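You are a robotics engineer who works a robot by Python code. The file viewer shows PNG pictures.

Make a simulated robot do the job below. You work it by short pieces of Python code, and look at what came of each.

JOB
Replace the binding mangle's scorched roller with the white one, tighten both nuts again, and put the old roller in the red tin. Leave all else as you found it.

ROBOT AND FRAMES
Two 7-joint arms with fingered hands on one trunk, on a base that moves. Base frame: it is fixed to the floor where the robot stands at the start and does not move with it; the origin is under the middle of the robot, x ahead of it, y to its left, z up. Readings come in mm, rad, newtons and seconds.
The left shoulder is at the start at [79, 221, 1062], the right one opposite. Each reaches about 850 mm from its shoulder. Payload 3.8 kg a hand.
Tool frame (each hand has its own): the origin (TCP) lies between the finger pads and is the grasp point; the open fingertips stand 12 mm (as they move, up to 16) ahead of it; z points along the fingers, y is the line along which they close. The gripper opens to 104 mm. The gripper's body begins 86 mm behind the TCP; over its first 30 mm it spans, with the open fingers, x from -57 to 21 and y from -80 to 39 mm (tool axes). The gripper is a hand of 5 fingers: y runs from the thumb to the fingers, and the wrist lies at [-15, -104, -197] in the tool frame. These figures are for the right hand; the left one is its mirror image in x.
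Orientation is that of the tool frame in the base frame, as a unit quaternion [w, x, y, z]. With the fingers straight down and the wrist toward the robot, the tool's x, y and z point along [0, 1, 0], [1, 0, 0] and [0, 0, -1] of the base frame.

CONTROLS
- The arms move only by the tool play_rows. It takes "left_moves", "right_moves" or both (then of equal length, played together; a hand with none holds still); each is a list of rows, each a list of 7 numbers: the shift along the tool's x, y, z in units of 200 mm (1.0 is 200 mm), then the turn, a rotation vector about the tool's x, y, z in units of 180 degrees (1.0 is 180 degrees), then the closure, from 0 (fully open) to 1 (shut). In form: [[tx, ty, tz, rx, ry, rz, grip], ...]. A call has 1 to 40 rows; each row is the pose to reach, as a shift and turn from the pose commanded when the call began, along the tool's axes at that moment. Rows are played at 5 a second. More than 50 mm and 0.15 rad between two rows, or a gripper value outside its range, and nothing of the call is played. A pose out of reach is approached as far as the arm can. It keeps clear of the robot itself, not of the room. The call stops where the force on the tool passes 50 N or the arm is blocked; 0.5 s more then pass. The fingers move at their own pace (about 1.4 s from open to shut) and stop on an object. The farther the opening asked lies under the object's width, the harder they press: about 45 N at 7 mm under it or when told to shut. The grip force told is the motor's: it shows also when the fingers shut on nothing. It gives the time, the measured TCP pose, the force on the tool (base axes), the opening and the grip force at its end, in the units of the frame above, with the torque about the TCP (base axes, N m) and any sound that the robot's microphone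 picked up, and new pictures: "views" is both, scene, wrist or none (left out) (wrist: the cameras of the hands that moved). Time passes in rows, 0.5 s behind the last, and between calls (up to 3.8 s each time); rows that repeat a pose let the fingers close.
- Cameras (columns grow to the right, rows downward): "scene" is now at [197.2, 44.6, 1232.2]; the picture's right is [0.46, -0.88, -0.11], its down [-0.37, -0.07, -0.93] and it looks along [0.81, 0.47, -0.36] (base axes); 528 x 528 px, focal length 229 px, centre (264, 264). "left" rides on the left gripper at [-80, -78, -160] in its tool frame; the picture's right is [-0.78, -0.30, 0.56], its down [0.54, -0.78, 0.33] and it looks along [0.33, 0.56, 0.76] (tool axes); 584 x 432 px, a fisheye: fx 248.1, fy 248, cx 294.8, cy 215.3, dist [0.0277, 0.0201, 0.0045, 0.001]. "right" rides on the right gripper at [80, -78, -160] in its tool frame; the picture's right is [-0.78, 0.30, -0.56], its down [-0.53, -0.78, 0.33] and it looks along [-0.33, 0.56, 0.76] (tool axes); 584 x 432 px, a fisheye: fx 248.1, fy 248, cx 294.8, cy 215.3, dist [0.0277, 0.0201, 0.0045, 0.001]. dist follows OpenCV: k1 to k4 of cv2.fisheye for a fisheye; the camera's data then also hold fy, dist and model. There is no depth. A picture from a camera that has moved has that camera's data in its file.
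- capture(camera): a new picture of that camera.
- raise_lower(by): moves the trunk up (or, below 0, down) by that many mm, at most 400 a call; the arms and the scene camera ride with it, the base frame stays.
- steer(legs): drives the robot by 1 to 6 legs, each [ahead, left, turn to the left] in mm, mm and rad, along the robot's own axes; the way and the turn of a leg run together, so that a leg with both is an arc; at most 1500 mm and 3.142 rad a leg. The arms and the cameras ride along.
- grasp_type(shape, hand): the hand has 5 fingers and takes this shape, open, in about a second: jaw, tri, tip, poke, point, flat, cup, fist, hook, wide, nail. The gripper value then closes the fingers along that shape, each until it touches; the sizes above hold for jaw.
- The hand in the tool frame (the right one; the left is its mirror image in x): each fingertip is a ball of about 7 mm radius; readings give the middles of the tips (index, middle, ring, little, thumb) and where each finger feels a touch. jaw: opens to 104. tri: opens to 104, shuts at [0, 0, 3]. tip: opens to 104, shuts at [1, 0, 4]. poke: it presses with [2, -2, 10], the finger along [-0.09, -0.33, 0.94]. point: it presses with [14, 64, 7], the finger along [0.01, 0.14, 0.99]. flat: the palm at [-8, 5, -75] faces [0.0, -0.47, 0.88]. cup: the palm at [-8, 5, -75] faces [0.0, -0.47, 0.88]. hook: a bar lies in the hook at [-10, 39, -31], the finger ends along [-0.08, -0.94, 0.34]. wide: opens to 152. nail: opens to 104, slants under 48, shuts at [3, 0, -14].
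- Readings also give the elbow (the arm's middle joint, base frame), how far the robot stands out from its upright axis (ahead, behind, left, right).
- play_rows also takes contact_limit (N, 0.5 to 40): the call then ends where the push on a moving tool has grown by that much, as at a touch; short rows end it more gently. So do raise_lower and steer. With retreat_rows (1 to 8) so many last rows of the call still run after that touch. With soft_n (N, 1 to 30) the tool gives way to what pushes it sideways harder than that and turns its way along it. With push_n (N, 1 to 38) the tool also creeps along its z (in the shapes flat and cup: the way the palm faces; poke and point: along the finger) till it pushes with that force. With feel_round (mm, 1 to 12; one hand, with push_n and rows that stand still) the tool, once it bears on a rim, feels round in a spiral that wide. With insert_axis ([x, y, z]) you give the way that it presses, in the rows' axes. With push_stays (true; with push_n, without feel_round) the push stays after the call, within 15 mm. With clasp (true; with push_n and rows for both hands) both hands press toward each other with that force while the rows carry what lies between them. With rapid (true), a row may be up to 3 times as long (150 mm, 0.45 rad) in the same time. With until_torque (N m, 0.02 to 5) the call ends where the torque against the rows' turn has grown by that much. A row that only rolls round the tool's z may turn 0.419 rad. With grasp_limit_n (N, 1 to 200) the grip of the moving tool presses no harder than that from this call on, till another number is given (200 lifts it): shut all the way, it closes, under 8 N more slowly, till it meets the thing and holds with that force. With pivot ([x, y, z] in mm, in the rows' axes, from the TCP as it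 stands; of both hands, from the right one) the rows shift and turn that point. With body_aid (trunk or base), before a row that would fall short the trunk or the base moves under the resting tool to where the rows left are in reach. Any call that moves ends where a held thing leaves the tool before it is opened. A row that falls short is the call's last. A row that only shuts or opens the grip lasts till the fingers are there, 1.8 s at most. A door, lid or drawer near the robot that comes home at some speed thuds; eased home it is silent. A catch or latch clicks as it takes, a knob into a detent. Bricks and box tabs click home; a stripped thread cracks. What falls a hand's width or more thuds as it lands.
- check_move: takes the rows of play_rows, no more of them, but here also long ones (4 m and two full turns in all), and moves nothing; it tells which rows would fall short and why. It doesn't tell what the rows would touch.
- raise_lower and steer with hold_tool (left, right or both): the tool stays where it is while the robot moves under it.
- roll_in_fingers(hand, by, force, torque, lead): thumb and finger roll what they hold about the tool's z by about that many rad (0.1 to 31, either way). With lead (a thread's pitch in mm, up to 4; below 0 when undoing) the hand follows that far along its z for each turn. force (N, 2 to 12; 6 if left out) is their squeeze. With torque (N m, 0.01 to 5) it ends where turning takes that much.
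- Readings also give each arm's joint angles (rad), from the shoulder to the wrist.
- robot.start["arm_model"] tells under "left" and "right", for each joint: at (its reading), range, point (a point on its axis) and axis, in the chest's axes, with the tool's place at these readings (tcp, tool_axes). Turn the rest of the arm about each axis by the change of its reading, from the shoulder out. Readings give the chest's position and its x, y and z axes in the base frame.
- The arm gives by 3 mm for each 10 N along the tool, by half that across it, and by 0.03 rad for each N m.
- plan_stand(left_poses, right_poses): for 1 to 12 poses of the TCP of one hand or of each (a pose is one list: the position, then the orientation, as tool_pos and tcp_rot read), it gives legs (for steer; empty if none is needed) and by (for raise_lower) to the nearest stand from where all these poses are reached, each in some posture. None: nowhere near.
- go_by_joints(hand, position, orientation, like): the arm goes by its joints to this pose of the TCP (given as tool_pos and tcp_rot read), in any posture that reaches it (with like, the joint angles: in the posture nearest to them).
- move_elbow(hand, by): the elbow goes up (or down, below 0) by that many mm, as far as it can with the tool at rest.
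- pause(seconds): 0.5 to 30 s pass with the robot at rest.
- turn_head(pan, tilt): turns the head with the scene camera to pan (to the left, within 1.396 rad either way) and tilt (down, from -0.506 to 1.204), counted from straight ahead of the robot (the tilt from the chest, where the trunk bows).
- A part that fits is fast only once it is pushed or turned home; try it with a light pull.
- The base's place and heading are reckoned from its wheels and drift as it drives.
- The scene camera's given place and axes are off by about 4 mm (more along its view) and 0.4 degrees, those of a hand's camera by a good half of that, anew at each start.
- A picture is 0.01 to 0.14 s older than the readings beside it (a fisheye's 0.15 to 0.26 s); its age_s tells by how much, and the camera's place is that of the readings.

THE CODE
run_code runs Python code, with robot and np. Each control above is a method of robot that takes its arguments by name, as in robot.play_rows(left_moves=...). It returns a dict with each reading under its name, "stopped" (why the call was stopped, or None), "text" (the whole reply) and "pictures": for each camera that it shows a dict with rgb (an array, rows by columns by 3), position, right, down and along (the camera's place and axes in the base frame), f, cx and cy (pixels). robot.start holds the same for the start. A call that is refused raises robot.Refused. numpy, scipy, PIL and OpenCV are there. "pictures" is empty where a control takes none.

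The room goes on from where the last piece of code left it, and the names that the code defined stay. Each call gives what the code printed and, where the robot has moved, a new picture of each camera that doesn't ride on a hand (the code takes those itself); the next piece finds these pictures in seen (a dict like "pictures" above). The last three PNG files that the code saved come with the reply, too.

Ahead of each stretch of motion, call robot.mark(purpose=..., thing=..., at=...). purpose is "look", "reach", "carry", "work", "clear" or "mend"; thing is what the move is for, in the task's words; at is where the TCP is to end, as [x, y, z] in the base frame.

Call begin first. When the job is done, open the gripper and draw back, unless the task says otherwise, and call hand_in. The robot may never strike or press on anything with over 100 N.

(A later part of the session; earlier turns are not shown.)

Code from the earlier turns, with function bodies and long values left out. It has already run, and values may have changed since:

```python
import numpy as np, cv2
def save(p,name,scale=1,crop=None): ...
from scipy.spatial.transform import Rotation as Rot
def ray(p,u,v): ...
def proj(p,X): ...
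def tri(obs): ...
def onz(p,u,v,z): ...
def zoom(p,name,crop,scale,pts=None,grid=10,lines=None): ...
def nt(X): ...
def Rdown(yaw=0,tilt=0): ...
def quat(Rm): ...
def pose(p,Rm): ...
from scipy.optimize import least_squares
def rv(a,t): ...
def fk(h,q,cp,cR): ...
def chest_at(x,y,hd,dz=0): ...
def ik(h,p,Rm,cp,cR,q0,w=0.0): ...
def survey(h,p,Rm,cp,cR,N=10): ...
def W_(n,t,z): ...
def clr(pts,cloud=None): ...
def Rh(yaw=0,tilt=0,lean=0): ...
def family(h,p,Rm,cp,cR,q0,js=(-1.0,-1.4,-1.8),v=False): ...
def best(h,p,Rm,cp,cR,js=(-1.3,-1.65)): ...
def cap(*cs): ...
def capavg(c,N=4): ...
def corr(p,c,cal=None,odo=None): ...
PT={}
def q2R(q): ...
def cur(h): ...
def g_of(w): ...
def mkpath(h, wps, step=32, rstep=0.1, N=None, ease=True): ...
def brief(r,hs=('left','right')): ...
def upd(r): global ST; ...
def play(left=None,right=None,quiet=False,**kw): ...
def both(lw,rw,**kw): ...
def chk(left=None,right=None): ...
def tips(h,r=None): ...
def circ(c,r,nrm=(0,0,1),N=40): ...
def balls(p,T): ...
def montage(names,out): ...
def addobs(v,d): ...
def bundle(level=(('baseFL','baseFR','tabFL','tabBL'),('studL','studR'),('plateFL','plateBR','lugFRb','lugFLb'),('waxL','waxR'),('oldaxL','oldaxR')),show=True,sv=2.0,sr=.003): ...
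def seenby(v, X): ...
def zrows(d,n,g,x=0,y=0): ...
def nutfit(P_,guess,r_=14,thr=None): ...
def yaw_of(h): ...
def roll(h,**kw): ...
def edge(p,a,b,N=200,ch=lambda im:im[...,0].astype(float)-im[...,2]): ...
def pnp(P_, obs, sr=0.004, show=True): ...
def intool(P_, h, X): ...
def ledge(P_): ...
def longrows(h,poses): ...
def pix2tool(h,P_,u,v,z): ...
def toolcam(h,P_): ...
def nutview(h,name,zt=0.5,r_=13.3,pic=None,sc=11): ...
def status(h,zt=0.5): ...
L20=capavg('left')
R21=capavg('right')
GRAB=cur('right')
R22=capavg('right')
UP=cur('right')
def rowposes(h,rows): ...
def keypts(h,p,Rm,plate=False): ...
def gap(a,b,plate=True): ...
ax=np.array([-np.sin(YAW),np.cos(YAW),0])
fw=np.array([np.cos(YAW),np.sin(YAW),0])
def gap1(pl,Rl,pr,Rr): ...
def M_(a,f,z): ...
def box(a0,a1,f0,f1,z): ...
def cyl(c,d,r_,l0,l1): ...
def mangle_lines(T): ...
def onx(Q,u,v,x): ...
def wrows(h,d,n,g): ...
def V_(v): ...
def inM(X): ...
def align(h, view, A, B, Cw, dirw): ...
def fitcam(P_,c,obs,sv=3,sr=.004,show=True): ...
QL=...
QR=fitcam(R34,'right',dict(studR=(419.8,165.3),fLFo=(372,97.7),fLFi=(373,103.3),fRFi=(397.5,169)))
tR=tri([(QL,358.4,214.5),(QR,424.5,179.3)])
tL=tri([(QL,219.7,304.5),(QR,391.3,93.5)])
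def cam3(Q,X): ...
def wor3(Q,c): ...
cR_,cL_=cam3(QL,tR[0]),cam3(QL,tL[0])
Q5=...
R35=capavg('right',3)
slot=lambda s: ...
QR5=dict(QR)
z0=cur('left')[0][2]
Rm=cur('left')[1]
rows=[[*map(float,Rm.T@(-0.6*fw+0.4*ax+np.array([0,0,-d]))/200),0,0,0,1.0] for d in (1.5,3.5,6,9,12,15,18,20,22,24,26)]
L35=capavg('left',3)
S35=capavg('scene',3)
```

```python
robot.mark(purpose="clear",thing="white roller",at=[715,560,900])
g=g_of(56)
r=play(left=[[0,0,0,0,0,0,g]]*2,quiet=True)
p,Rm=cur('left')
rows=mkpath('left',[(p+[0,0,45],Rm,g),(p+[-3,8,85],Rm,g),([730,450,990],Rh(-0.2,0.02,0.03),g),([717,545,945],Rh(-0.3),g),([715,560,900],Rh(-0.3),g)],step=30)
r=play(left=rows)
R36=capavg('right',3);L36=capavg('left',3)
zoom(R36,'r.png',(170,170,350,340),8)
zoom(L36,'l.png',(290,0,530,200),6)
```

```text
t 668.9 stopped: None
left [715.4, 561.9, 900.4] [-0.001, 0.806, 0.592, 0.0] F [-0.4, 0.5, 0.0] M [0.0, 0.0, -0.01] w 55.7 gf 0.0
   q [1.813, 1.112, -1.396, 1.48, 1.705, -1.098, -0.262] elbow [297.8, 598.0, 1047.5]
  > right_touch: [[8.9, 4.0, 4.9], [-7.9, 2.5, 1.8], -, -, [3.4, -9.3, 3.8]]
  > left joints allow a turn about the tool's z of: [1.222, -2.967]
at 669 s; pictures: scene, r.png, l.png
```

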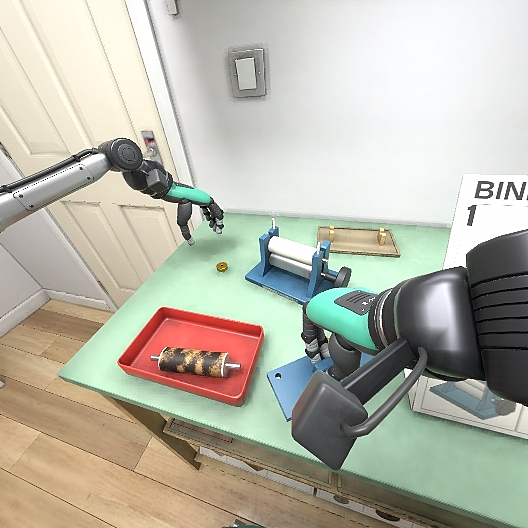

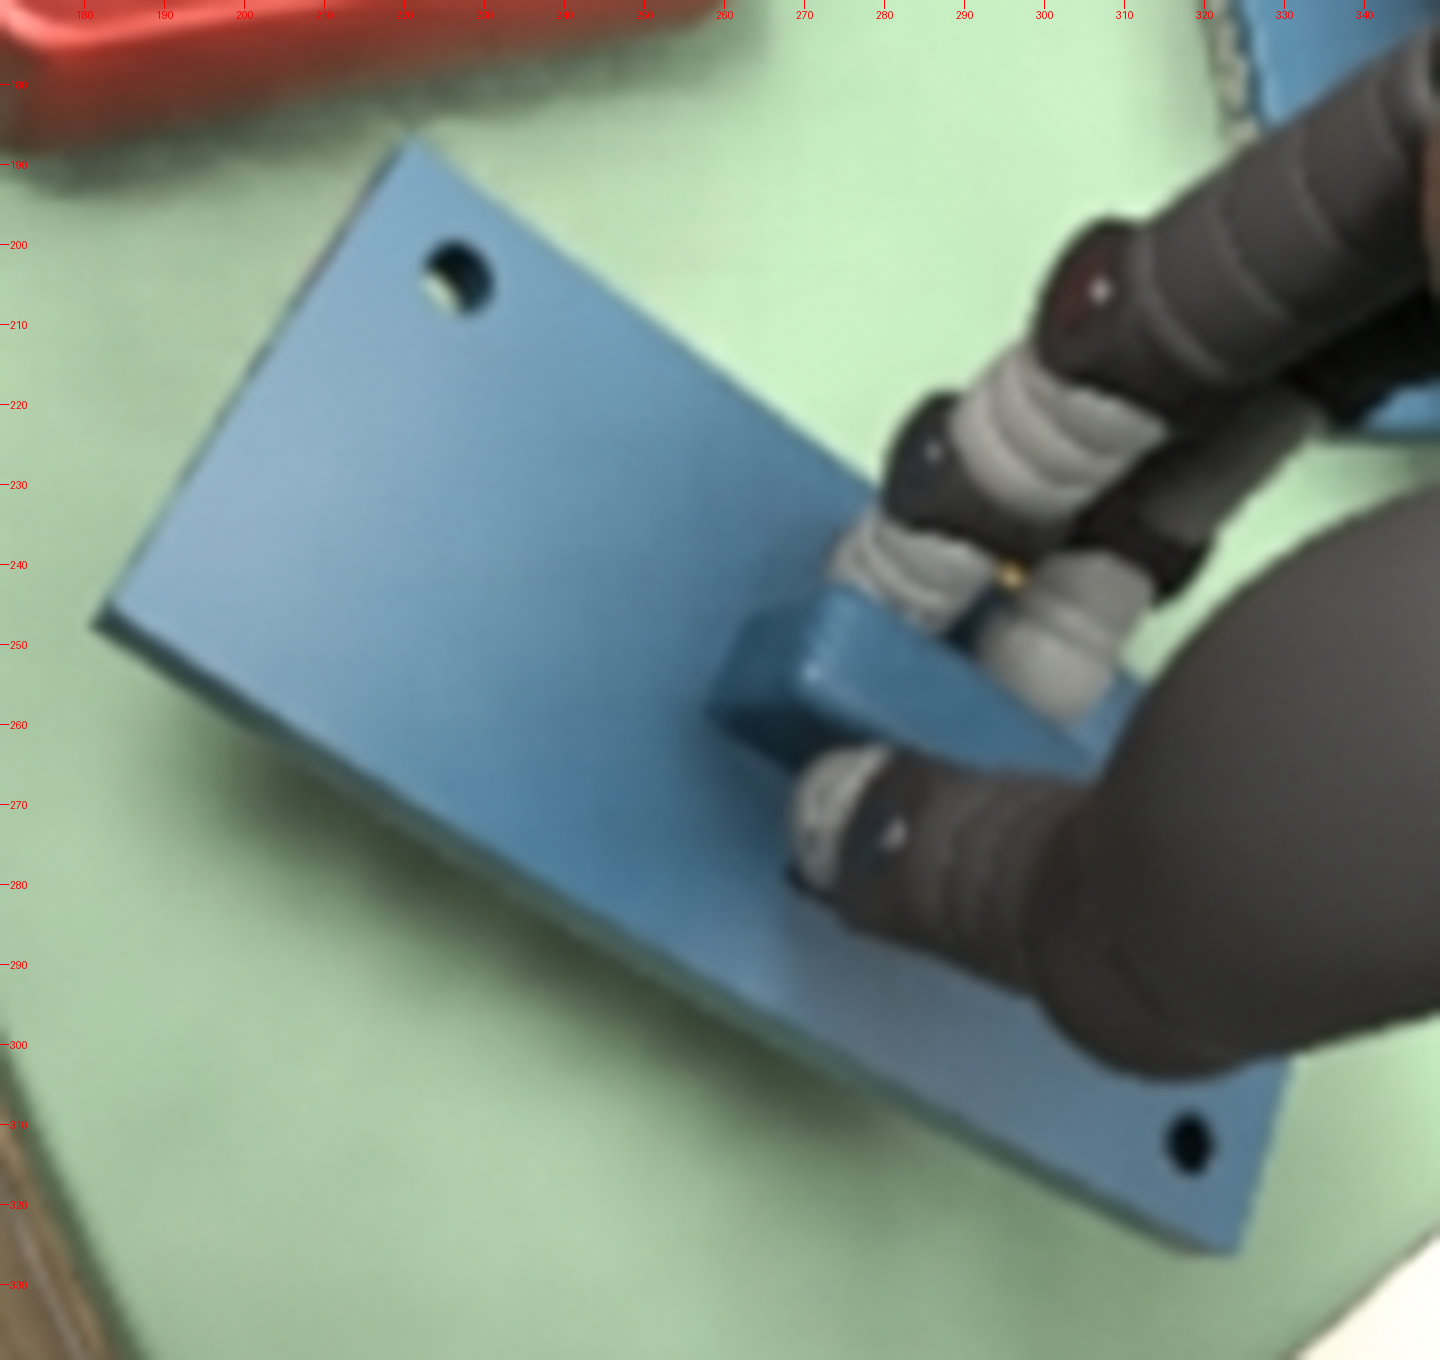

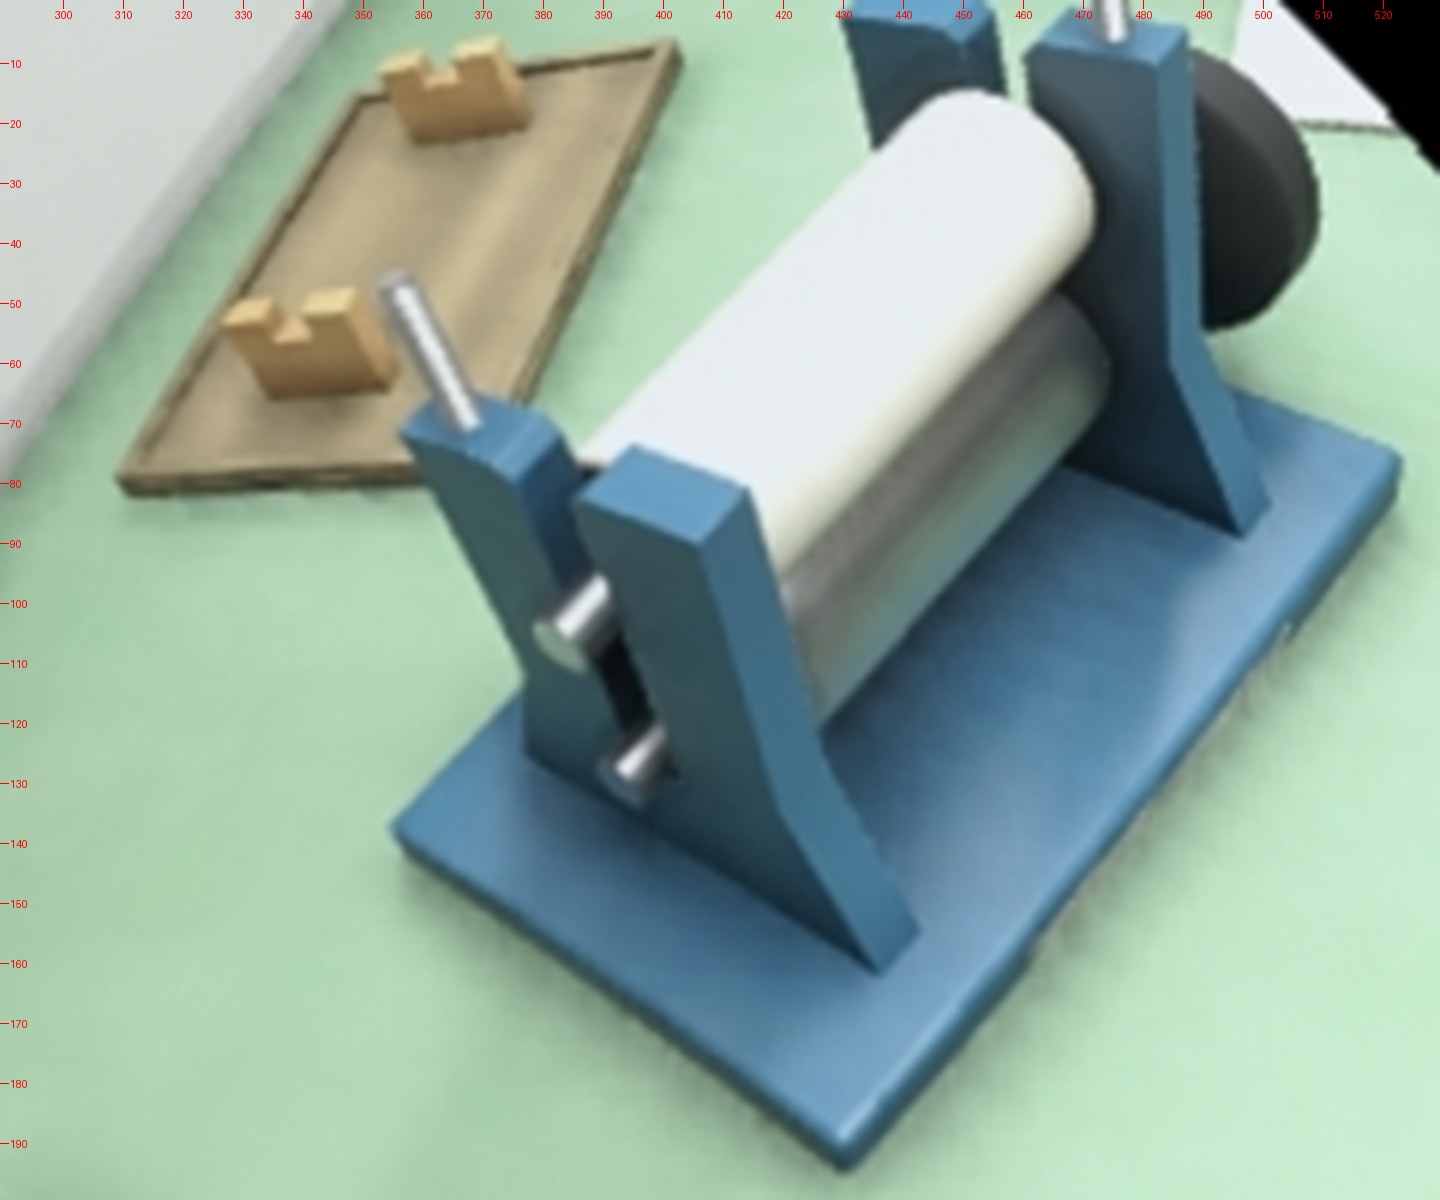

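```python
PL=dict(hL=(60,18.9,0),hR=(-60,-18.9,0),BL=(71.4,28.5,0),FL=(71.4,-28.5,0),FLb=(71.4,-28.5,-11),FR=(-71.4,-28.5,0),FRb=(-71.4,-28.5,-11),BR=(-71.4,28.5,0),BLb=(71.4,28.5,-11),lFLb=(17,-6,0),lFLt=(17,-6,17))
def pl2tool(x,k):
    a,f,z=PL[k] if isinstance(k,str) else k
    return x[:3]+Rot.from_rotvec(x[3:]).apply([a,f,-z])
def fitplate(P_,obs):
    Q=toolcam('right',P_)
    f=lambda x:np.concatenate([proj(Q,pl2tool(x,k))-np.array(uv) for k,uv in obs.items()])
    s=least_squares(f,np.array([0,0,14,0,0,0.]),x_scale=[1,1,1,.01,.01,.01])
    cov=np.linalg.inv(s.jac.T@s.jac)*0.4**2
    print('pos',s.x[:3].round(1),'rot',s.x[3:].round(3),'res',np.abs(s.fun).max().round(2),'sd',np.sqrt(np.diag(cov)).round(3));return s.x
x21=fitplate(R21,dict(hL=(228.8,206.5),hR=(327.2,309.7),BL=(222,189.3),FL=(188,249.5),FR=(333.5,323.7),lFLb=(263,259)))
x22=fitplate(R22,dict(hL=(233.6,205.9),hR=(327,316.6),BL=(229,189.5),FL=(191,242.5),FR=(332.7,331.7),lFLb=(263.3,257.5)))
x36=fitplate(R36,dict(hL=(226.7,204.1),hR=(318.3,312.4),BL=(221.3,185.7),FL=(182.8,244.5),FLb=(180.5,247.7),FR=(324.2,326.2),FRb=(317.3,325.8),lFLb=(257.7,258.5)))
print(GRAB[0],UP[0])
```

```text
pos [-2.5 -1.9 14.3] rot [ 0.037  0.034 -0.013] res 0.77 sd [0.232 0.356 0.629 0.022 0.013 0.004]
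pos [-4.6 -1.9 16.1] rot [ 0.024 -0.043  0.099] res 1.55 sd [0.203 0.35  0.574 0.024 0.017 0.005]
pos [ 0.8 -3.2 17.1] rot [-0.019  0.058  0.031] res 0.96 sd [0.175 0.249 0.531 0.02  0.011 0.004]
[752.5 343.9 953.6] [752.9 344.  993.8]
at 669 s; pictures: none, as the robot has not moved
```

```python
def Tm(x): return Rot.from_rotvec(x[3:]).as_matrix(),x[:3]
Ra,ta=Tm(x21);Rb,tb=Tm(x36)
Rp=GRAB[1]@Ra;pp=GRAB[0]+GRAB[1]@ta
Rhand=Rp@Rb.T;phand=pp-Rhand@tb;print(phand.round(1))
wp=[([590,218,965],Rh(0.85),1),([685,288,1016],Rh(0.3),1),(phand+[-6,-5,60],Rhand,1),(phand+[0,0,36],Rhand,1)]
rows=mkpath('right',wp,step=19,rstep=0.07)
print(len(rows),min(gap(None,rows)));chk(right=rows)
robot.mark(purpose="carry",thing="top plate",at=[float(v) for v in phand])
r=play(right=rows)
print(r['right_fingertips'])
R37=capavg('right',3);L37=capavg('left',3);S37=capavg('scene',3)
zoom(R37,'r.png',(135,170,350,360),7)
zoom(L37,'l.png',(320,0,540,200),6.5)
zoom(S37,'s.png',(235,190,365,320),9)
```

```text
[754.6 341.  956.2]
24 84
every row is in reach
right fingertips at the last pose, as now bent (base frame): [[763.0, 350.0, 985.0], [764.0, 332.0, 988.0], [755.0, 317.0, 1057.0], [754.0, 305.0, 1063.0], [740.0, 344.0, 988.0]]
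t 674.0 stopped: None
right [755.1, 340.4, 991.2] [-0.01, 0.706, 0.708, -0.026] F [0.2, 0.7, -3.5] M [-0.02, 0.01, 0.06] w 4.4 gf 11.9
   q [2.142, -0.021, -1.525, 1.14, -1.906, 1.672, -1.742] elbow [604.9, 8.7, 1132.4]
  > right_touch: [[9.3, 4.3, 4.8], [-8.1, 3.2, 1.5], -, -, [3.1, -9.4, 4.2]]
  > right joints allow a turn about the tool's z of: [0.524, -1.047]
[[9.6, 8.1, 5.2], [-8.8, 9.0, 2.5], [-24.7, -4.2, -65.6], [-37.6, -4.8, -70.7], [3.0, -14.9, 3.1]]
at 674 s; pictures: scene, r.png, l.png, s.png
```

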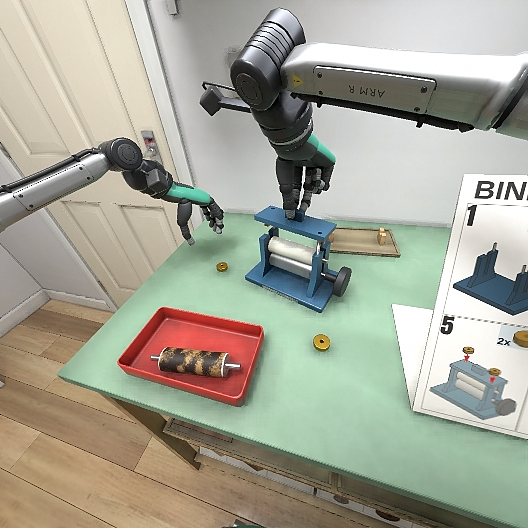

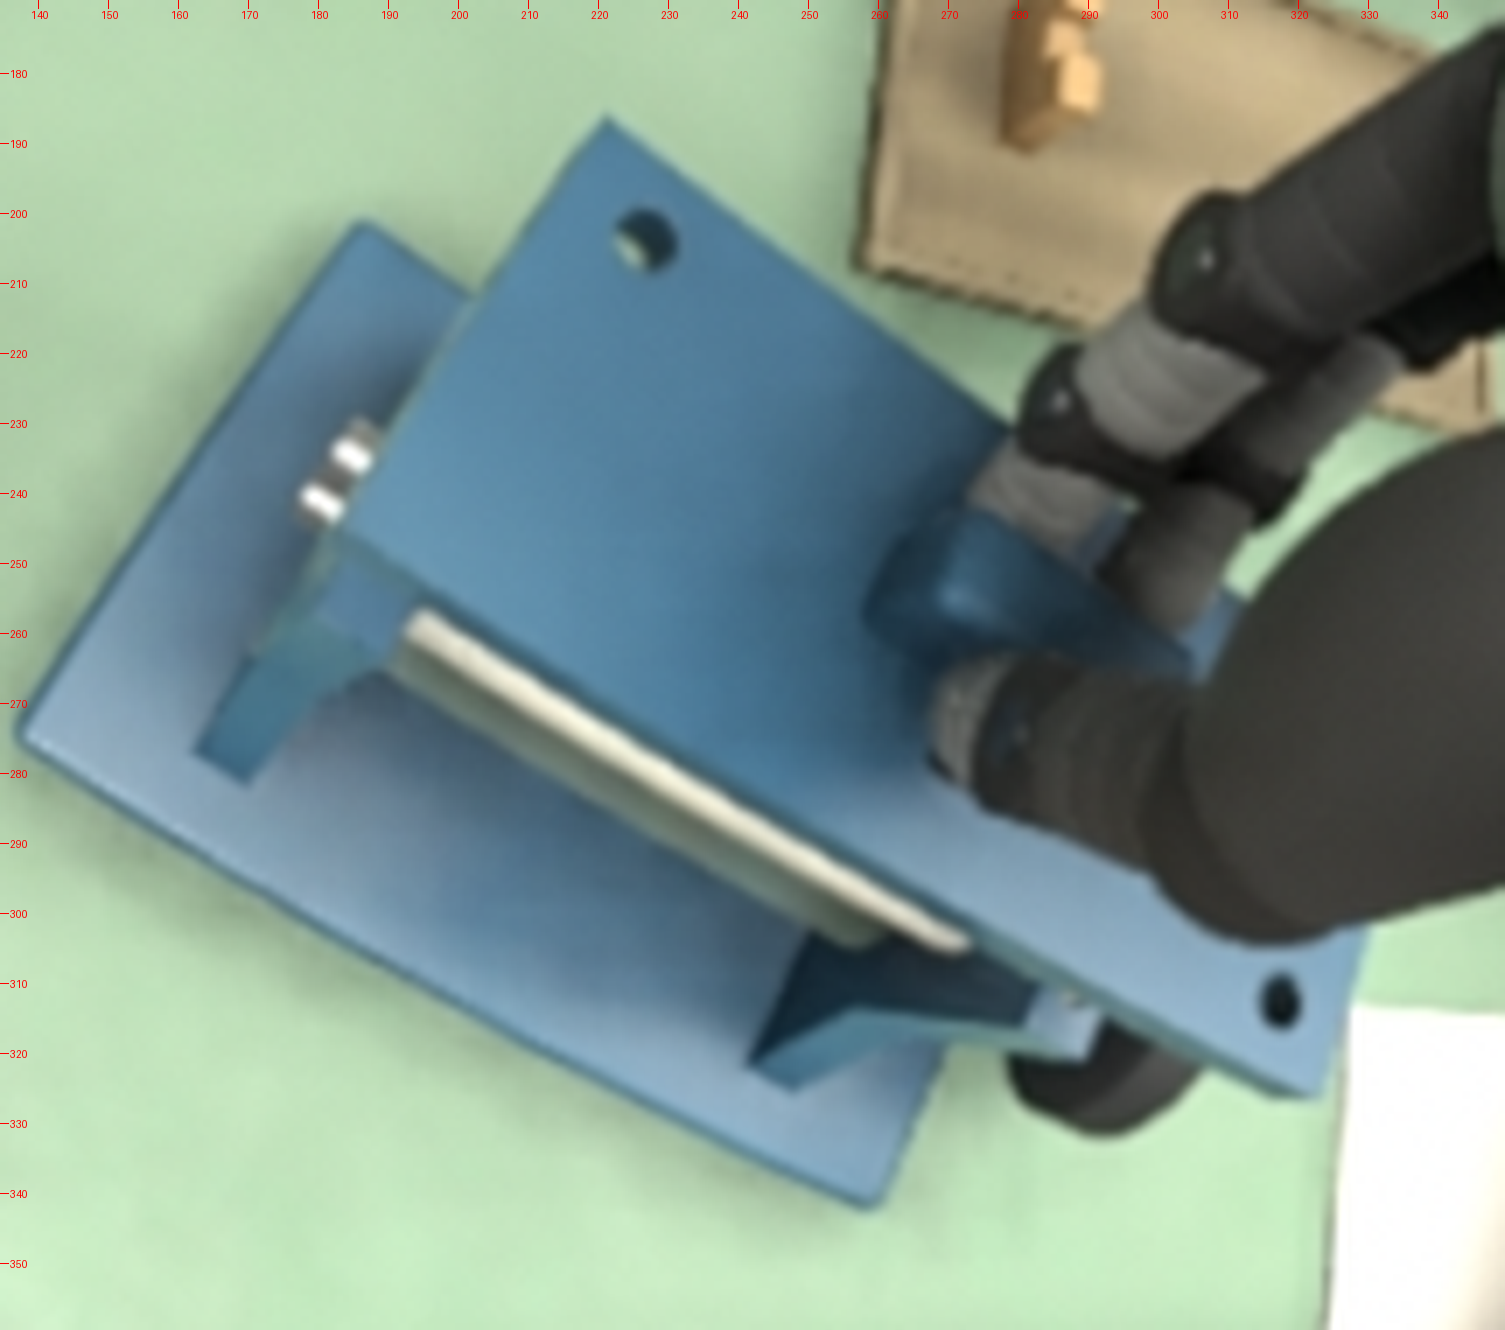

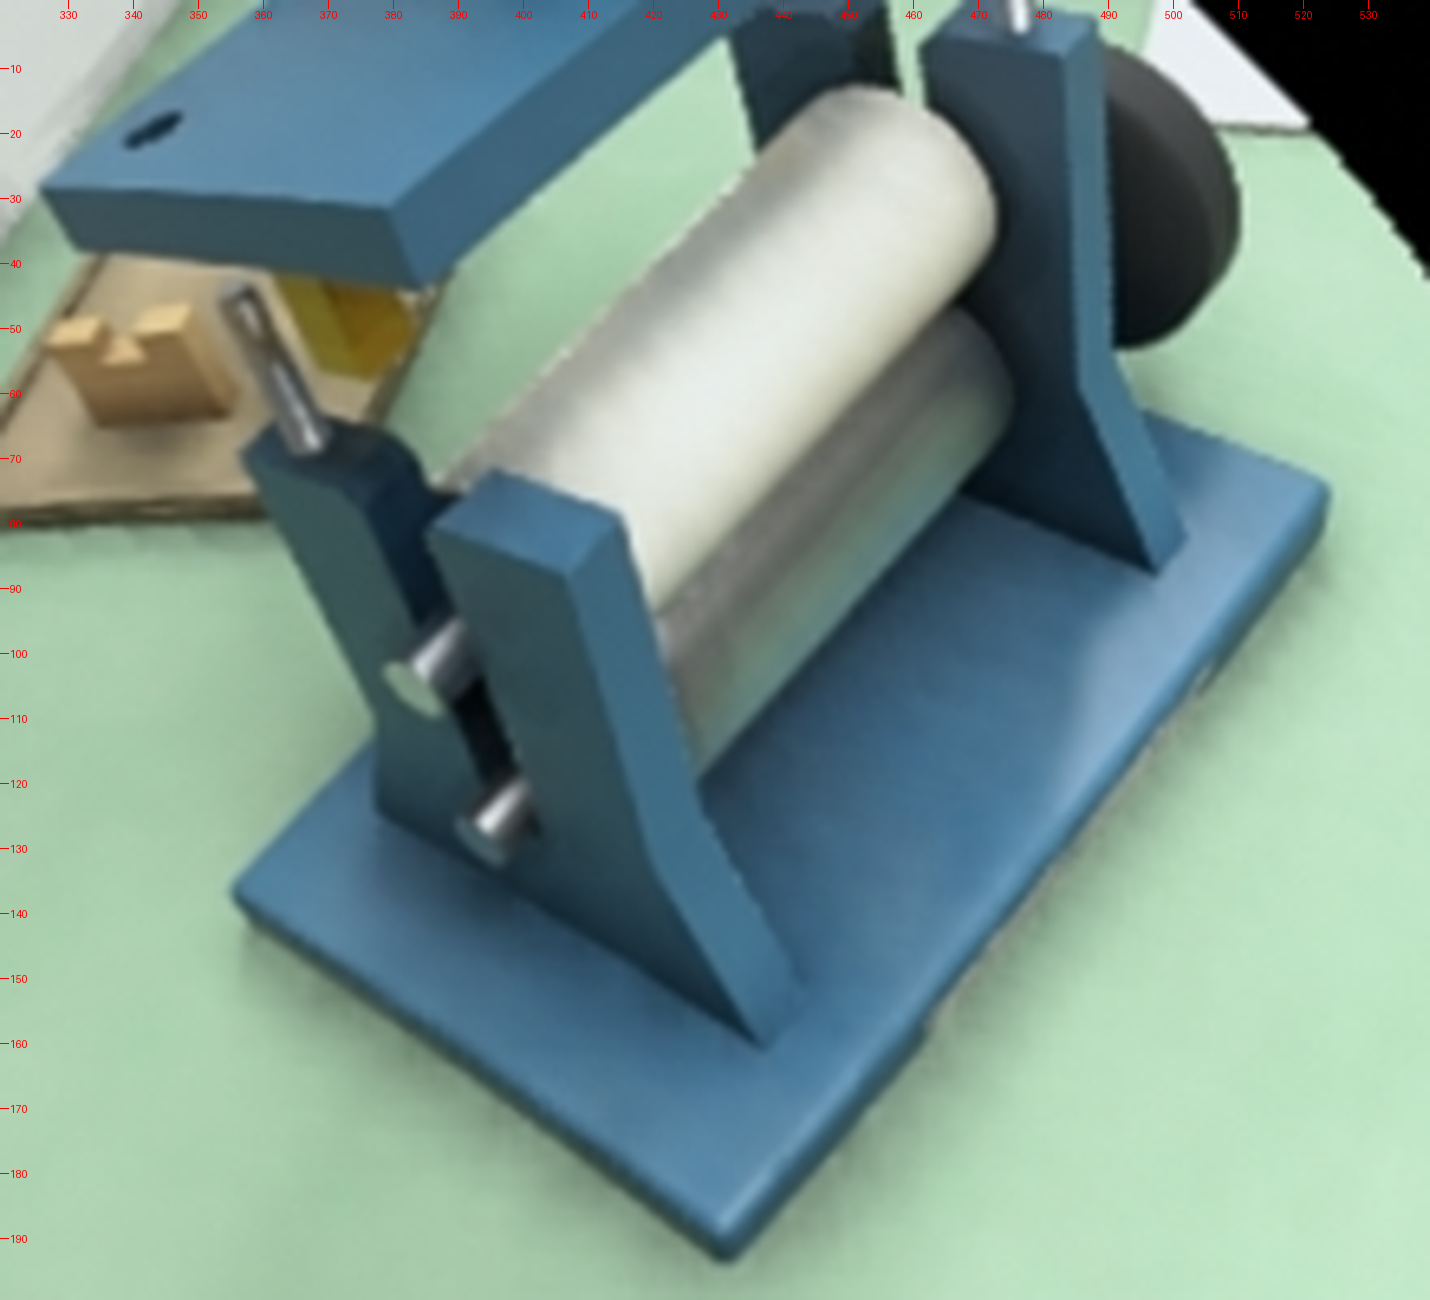

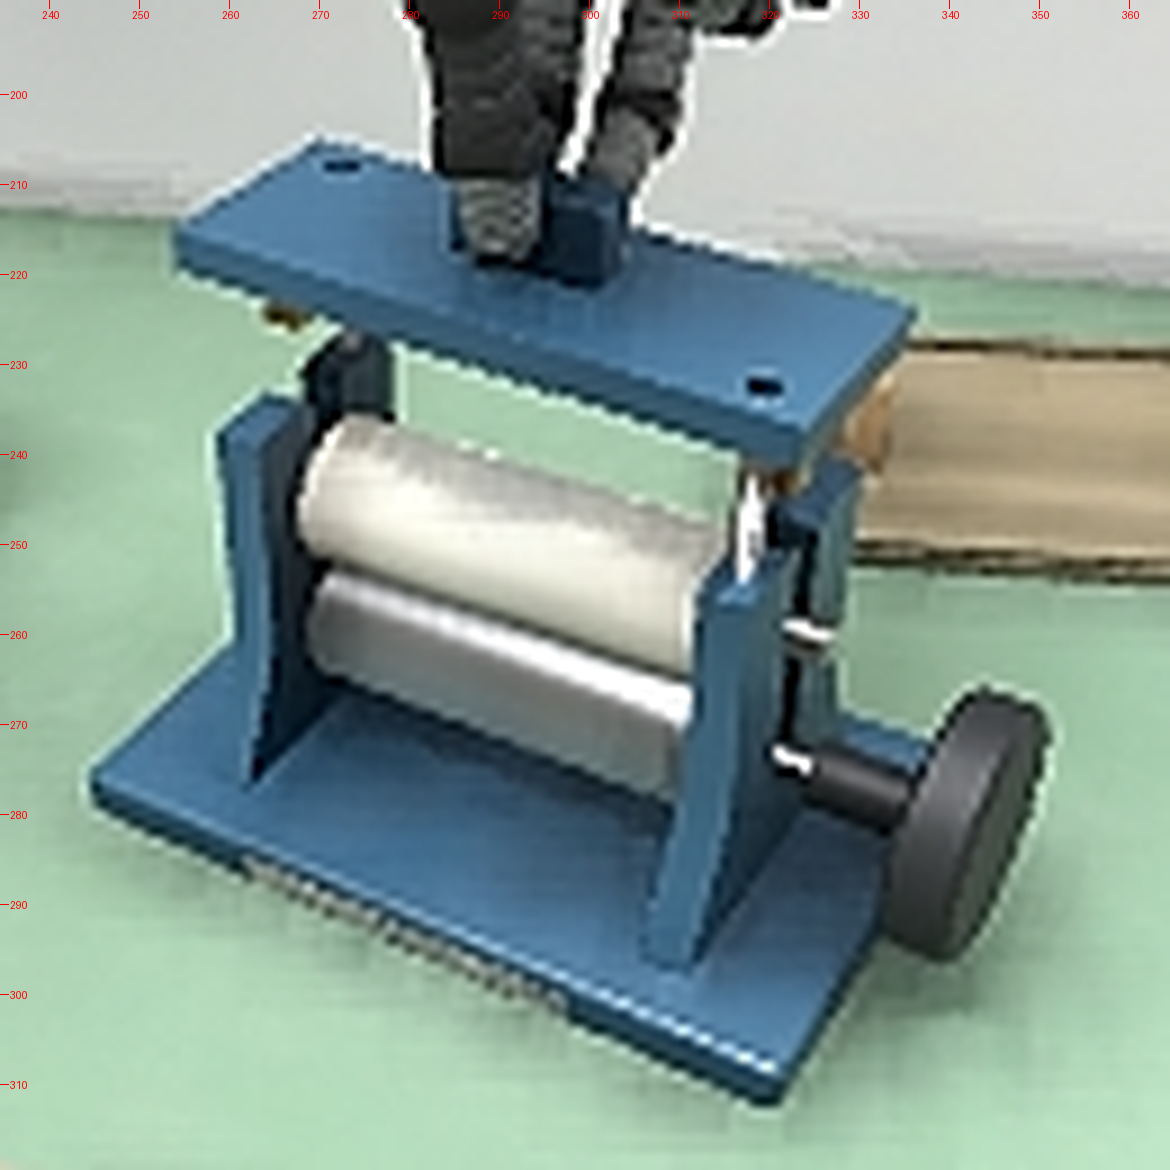

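```python
PT['fLBo']=M_(65.4,28.2,925.8);PT['bBLt']=M_(93.3,58.6,831.1)
QR=fitcam(R37,'right',dict(fLFo=(179,258),fLFi=(189,264),fRFi=(281,316.5),fRFo=(289.5,321),bFRt=(259.7,342.5),bFLt=(136.7,275),bBLt=(186,200.7)))
QL=fitcam(L37,'left',dict(studL=(356,44.7),fLFo=(406.5,88),fLFi=(415.3,78.5),fRFi=(483,8.3),fRFo=(487.5,2.5),bFLt=(431,188),baseFL=(431.5,194),bFRt=(524,74),fLBo=(356.3,69.5)))
QS=fitcam(S37,'scene',dict(fLFo=(258.5,238),fRFo=(316,256),baseFL=(244.5,279),baseFR=(320,312.7),fRBo=(330.5,242)),sv=1.5,sr=.003)
MR=np.array([ax,fw,[0,0,1]]).T   # left-handed, only used for offsets
def plw(x,k):
    a,f,z=PL[k] if isinstance(k,str) else k
    return M_(x[0],x[1],x[2])+Rot.from_rotvec(x[3:]).apply(a*ax+f*fw+np.array([0,0,z]))
def fitplw(views):
    f=lambda x:np.concatenate([(proj(Q,plw(x,k))-np.array(uv))*w for Q,w,obs in views for k,uv in obs.items()])
    s=least_squares(f,np.array([0,0,970,0,0,0.]),x_scale=[1,1,1,.01,.01,.01])
    print('a,f,z',s.x[:3].round(1),'rot',s.x[3:].round(3),'res',np.abs(s.fun).round(1))
    print('holes (bottom)',inM(plw(s.x,(60,18.9,-11))),inM(plw(s.x,(-60,-18.9,-11))),'tongues',inM(plw(s.x,(60,0,-30))),inM(plw(s.x,(-60,0,-30))))
    return s.x
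xp=fitplw([(QR,1,dict(hL=(226.7,203.9),hR=(317.4,312.6),BL=(221.3,186),FL=(183,244.5),FR=(323.2,326.3))),(QL,1,dict(BL=(325.5,28.3),FL=(379.7,31.7),FLb=(384,44),BLb=(331,37.7),hL=(343,19.5))),(QS,1,dict(hL=(272.3,207.7),hR=(319.3,232.4),FL=(253.7,215.3),BL=(269.7,205),BR=(336.5,224),FR=(324,237.3)))])
```

```text
right [ 1.  -2.5 -2.2] [-0.0047  0.0058  0.0038] res 0.56
left [-1.6  1.4  0. ] [0.0047 0.0012 0.0023] res 1.1
scene [0.7 0.5 0.2] [0.0013 0.0002 0.0007] res 1.0
a,f,z [ -1.   -0.7 974.7] rot [0.057 0.045 0.008] res [0.3 0.2 1.  0.7 0.2 0.7 1.3 0.3 1.5 0.6 0.5 1.  0.6 0.8 1.1 1.6 1.7 0.8
 0.5 0.1 0.2 1.3 0.3 0.9 0.1 1.7 0.4 1.5 0.8 1.7 1.  1.3]
holes (bottom) [ 59.6  17.2 966.1] [-60.5 -19.7 961.3] tongues [ 60.5  -2.5 948. ] [-59.3  -1.7 941.5]
at 674 s; pictures: none, as the robot has not moved
```

```python
def PLd(d):
    A,F,T=d
    return dict(hL=(60,18.9,0),hR=(-60,-18.9,0),BL=(A,F,0),FL=(A,-F,0),FLb=(A,-F,-T),FR=(-A,-F,0),FRb=(-A,-F,-T),BR=(-A,F,0),BLb=(A,F,-T))
Q20=fitcam(L20,'left',dict(studL=(381,18.3),fLFo=(427.7,71.3),fLFi=(438.7,62.7),baseFL=(441,191),bFLt=(440.5,184.5)))
seated=[(Q20,dict(BL=(369,40),FL=(417.7,64.7),FLb=(421,76.3),BLb=(374,49.7),hL=(387.5,35.3))),(V_('L11'),dict(FL=(353.2,316),BR=(455,198.8),FR=(487.5,249),hR=(471,246))),(V_('R11'),dict(FL=(282.3,68.8),FLb=(277,75),hR=(344,167)))]
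now=[(QR,dict(hL=(226.7,203.9),hR=(317.4,312.6),BL=(221.3,186),FL=(183,244.5),FR=(323.2,326.3))),(QL,dict(BL=(325.5,28.3),FL=(379.7,31.7),FLb=(384,44),BLb=(331,37.7),hL=(343,19.5))),(QS,dict(hL=(272.3,207.7),hR=(319.3,232.4),FL=(253.7,215.3),BL=(269.7,205),BR=(336.5,224),FR=(324,237.3)))]
def f(y):
    D=PLd(y[12:15]);o=[]
    for x,vs in ((y[:6],seated),(y[6:12],now)):
        for Q,obs in vs:
            for k,uv in obs.items(): o+=list(proj(Q,plw(x,D[k]))-np.array(uv))
    return np.array(o)
s=least_squares(f,np.r_[0,0,937,0,0,0,xp,71.4,28.5,11],x_scale='jac');y=s.x
print(y[:6].round(3),y[6:12].round(3),y[12:].round(1),np.abs(s.fun).round(1))
PL.update(PLd(y[12:]));xp=y[6:12]
print('holes',inM(plw(xp,(60,18.9,-y[14]))),inM(plw(xp,(-60,-18.9,-y[14]))))
outl=lambda x:[[plw(x,k) for k in ('BL','FL','FR','BR','BL')],[plw(x,k) for k in ('BLb','FLb','FRb')]]
zoom(QR,'r.png',(135,170,350,360),7,lines=outl(xp),pts=[plw(xp,'hL'),plw(xp,'hR')]+[PT[k] for k in ('fLFo','fLFi','fRFo','fRFi','bFRt','bFLt','bBLt')])
zoom(QL,'l.png',(320,0,540,200),6.5,lines=outl(xp),pts=[plw(xp,'hL')]+[PT[k] for k in ('studL','fLFo','fLFi','fRFo','fRFi','bFRt','bFLt','bBLt','fLBo')])
```

```text
left [-0.4 -0.4  0.7] [-0.0023 -0.0026 -0.0013] res 0.88
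[ -0.117  -0.028 934.903   0.008   0.003   0.003] [ -1.419  -0.51  974.129   0.057   0.051   0.009] [72.1 29.   9.5] [0.1 0.5 0.2 0.1 0.4 0.8 0.8 0.1 0.  0.3 0.2 0.5 0.7 0.3 0.3 0.3 0.2 0.1
 1.2 0.4 0.3 0.1 0.  0.5 0.5 0.2 0.9 0.7 0.  0.2 0.7 0.1 1.1 0.  0.2 0.1
 0.4 0.1 0.7 0.4 0.5 0.2 1.1 0.3 0.  1.  0.  0.7 0.1 1.5 0.4 1.3 0.2 1.3
 0.5 0.9]
holes [ 59.2  17.4 966.9] [-61.  -19.5 962.3]
at 674 s; pictures: r.png, l.png
```

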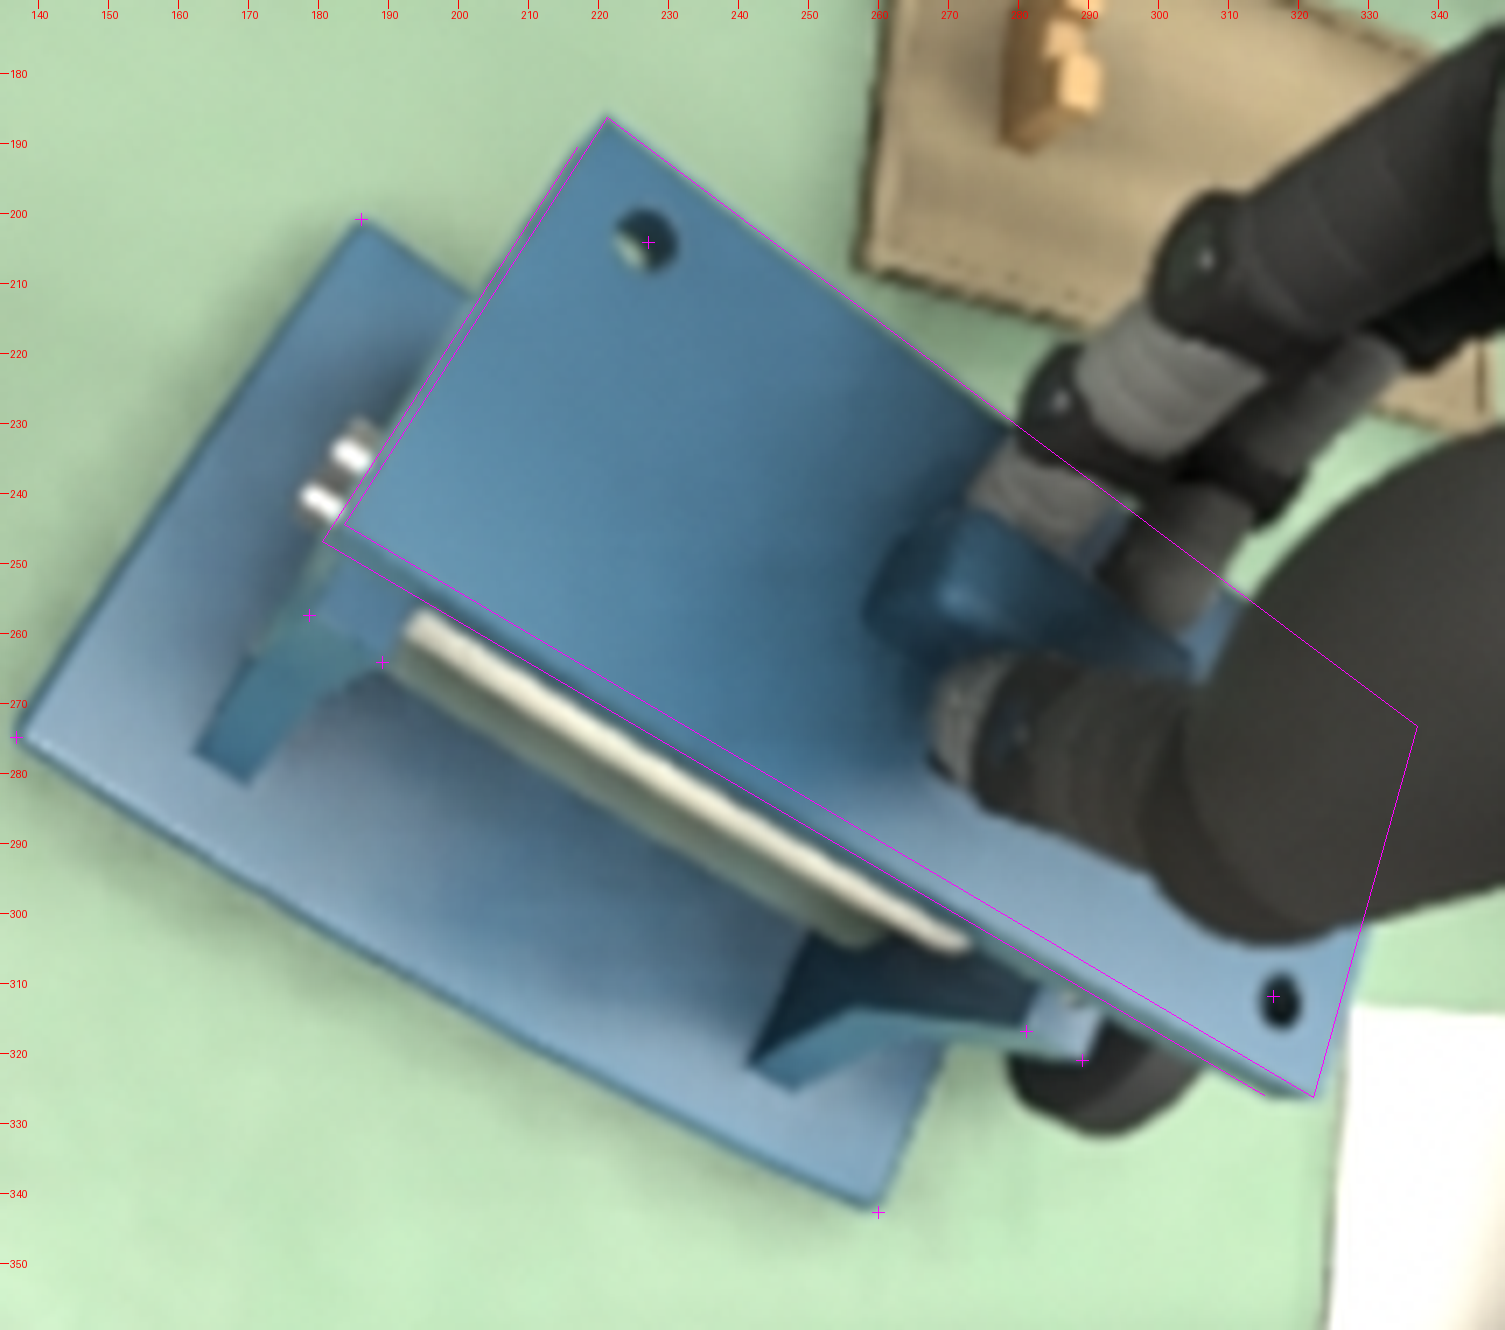

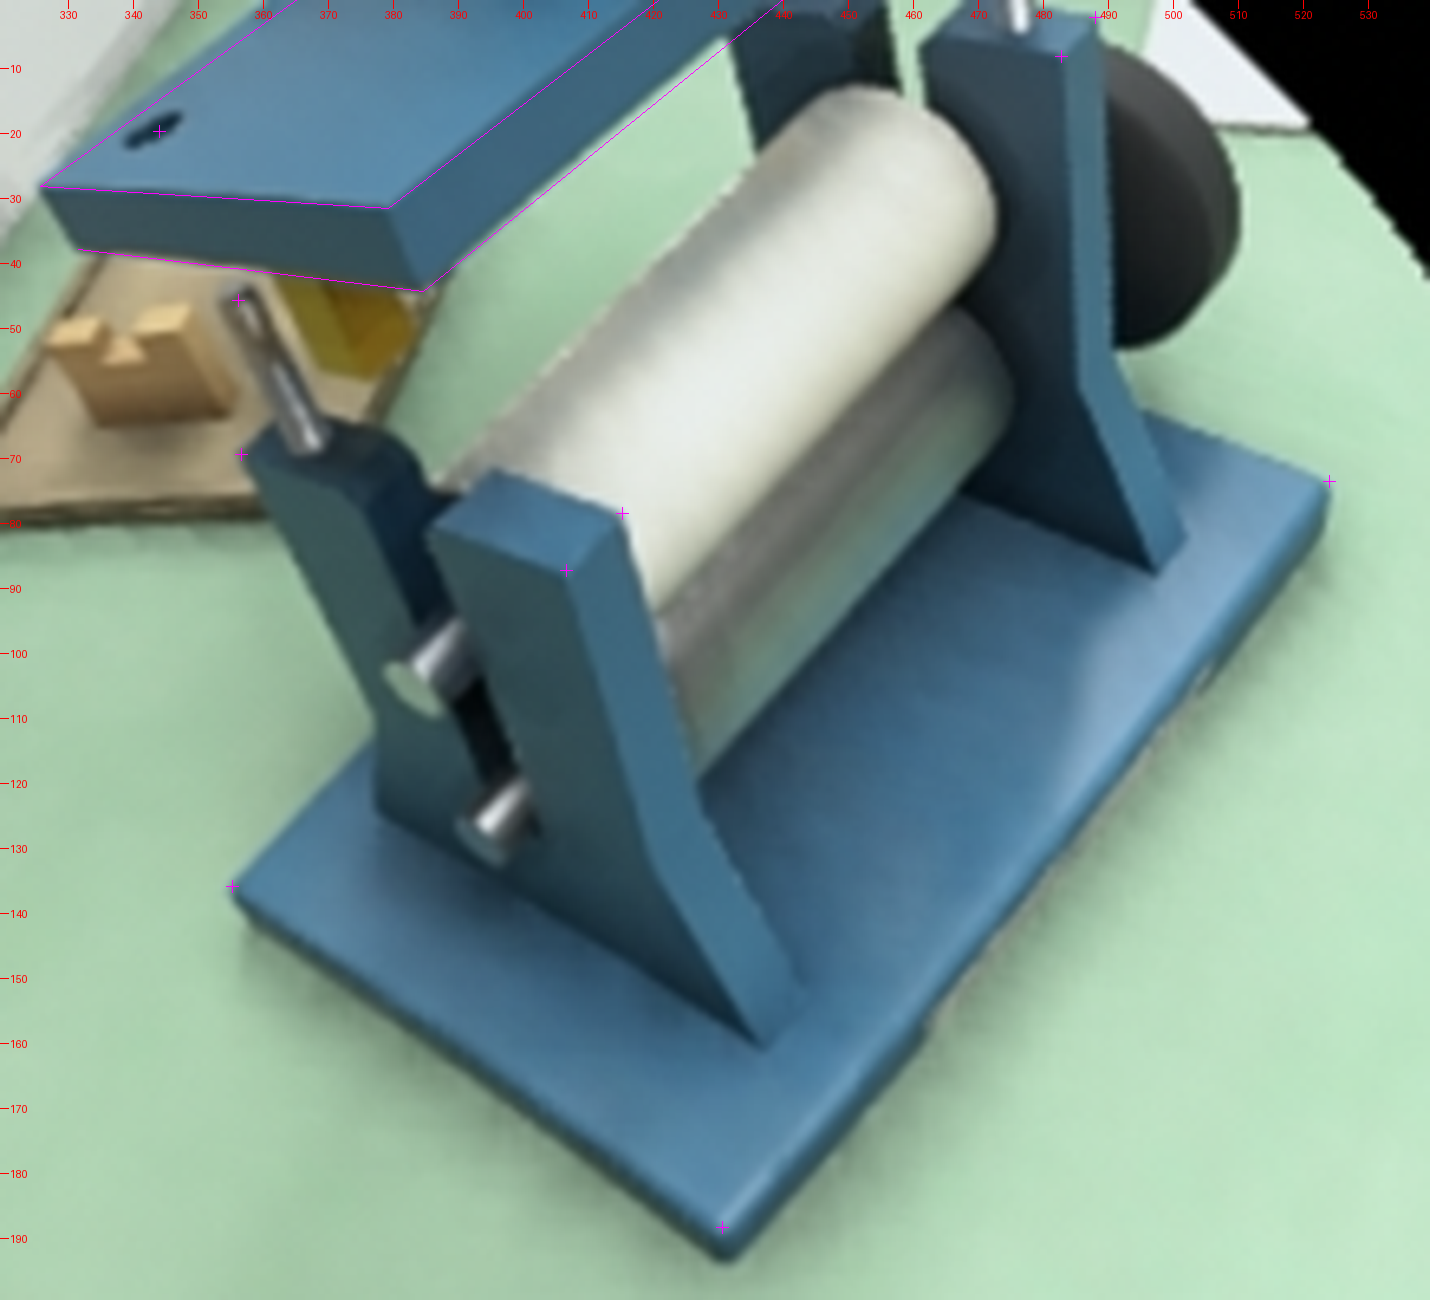

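```python
xs=y[:6].copy()
def plate_target(xp,z):
    p,Rm=cur('right');c=plw(xp,(0,0,0))
    cr=p+Rm@(pl2tool(x36,(0,0,0)))
    dR=Rot.from_rotvec(xs[3:]).as_matrix()@Rot.from_rotvec(xp[3:]).as_matrix().T
    return cr+(M_(xs[0],xs[1],z)-c)+dR@(p-cr),dR@Rm
pt,Rt=plate_target(xp,964)
r=play(right=mkpath('right',[(pt+[0,0,5],Rt,1),(pt,Rt,1)],step=5,rstep=0.025),contact_limit=3)
R38=capavg('right',3);L38=capavg('left',3);S38=capavg('scene',3)
zoom(R38,'r.png',(135,170,350,360),7)
zoom(L38,'l.png',(320,0,540,200),6.5)
zoom(S38,'s.png',(235,190,365,320),9)
```

```text
t 675.7 stopped: None
right [755.2, 343.8, 981.0] [0.02, 0.709, 0.704, -0.027] F [0.1, 0.2, -3.3] M [-0.02, -0.03, 0.0] w 4.5 gf 12.0
   q [2.14, -0.061, -1.564, 1.119, -1.934, 1.681, -1.737] elbow [601.4, 19.9, 1134.5]
  > right_touch: [[7.2, 4.5, 4.6], [-8.4, 3.5, 2.0], -, -, [3.0, -10.0, 3.9]]
  > right joints allow a turn about the tool's z of: [0.524, -1.047]
at 676 s; pictures: scene, r.png, l.png, s.png
```

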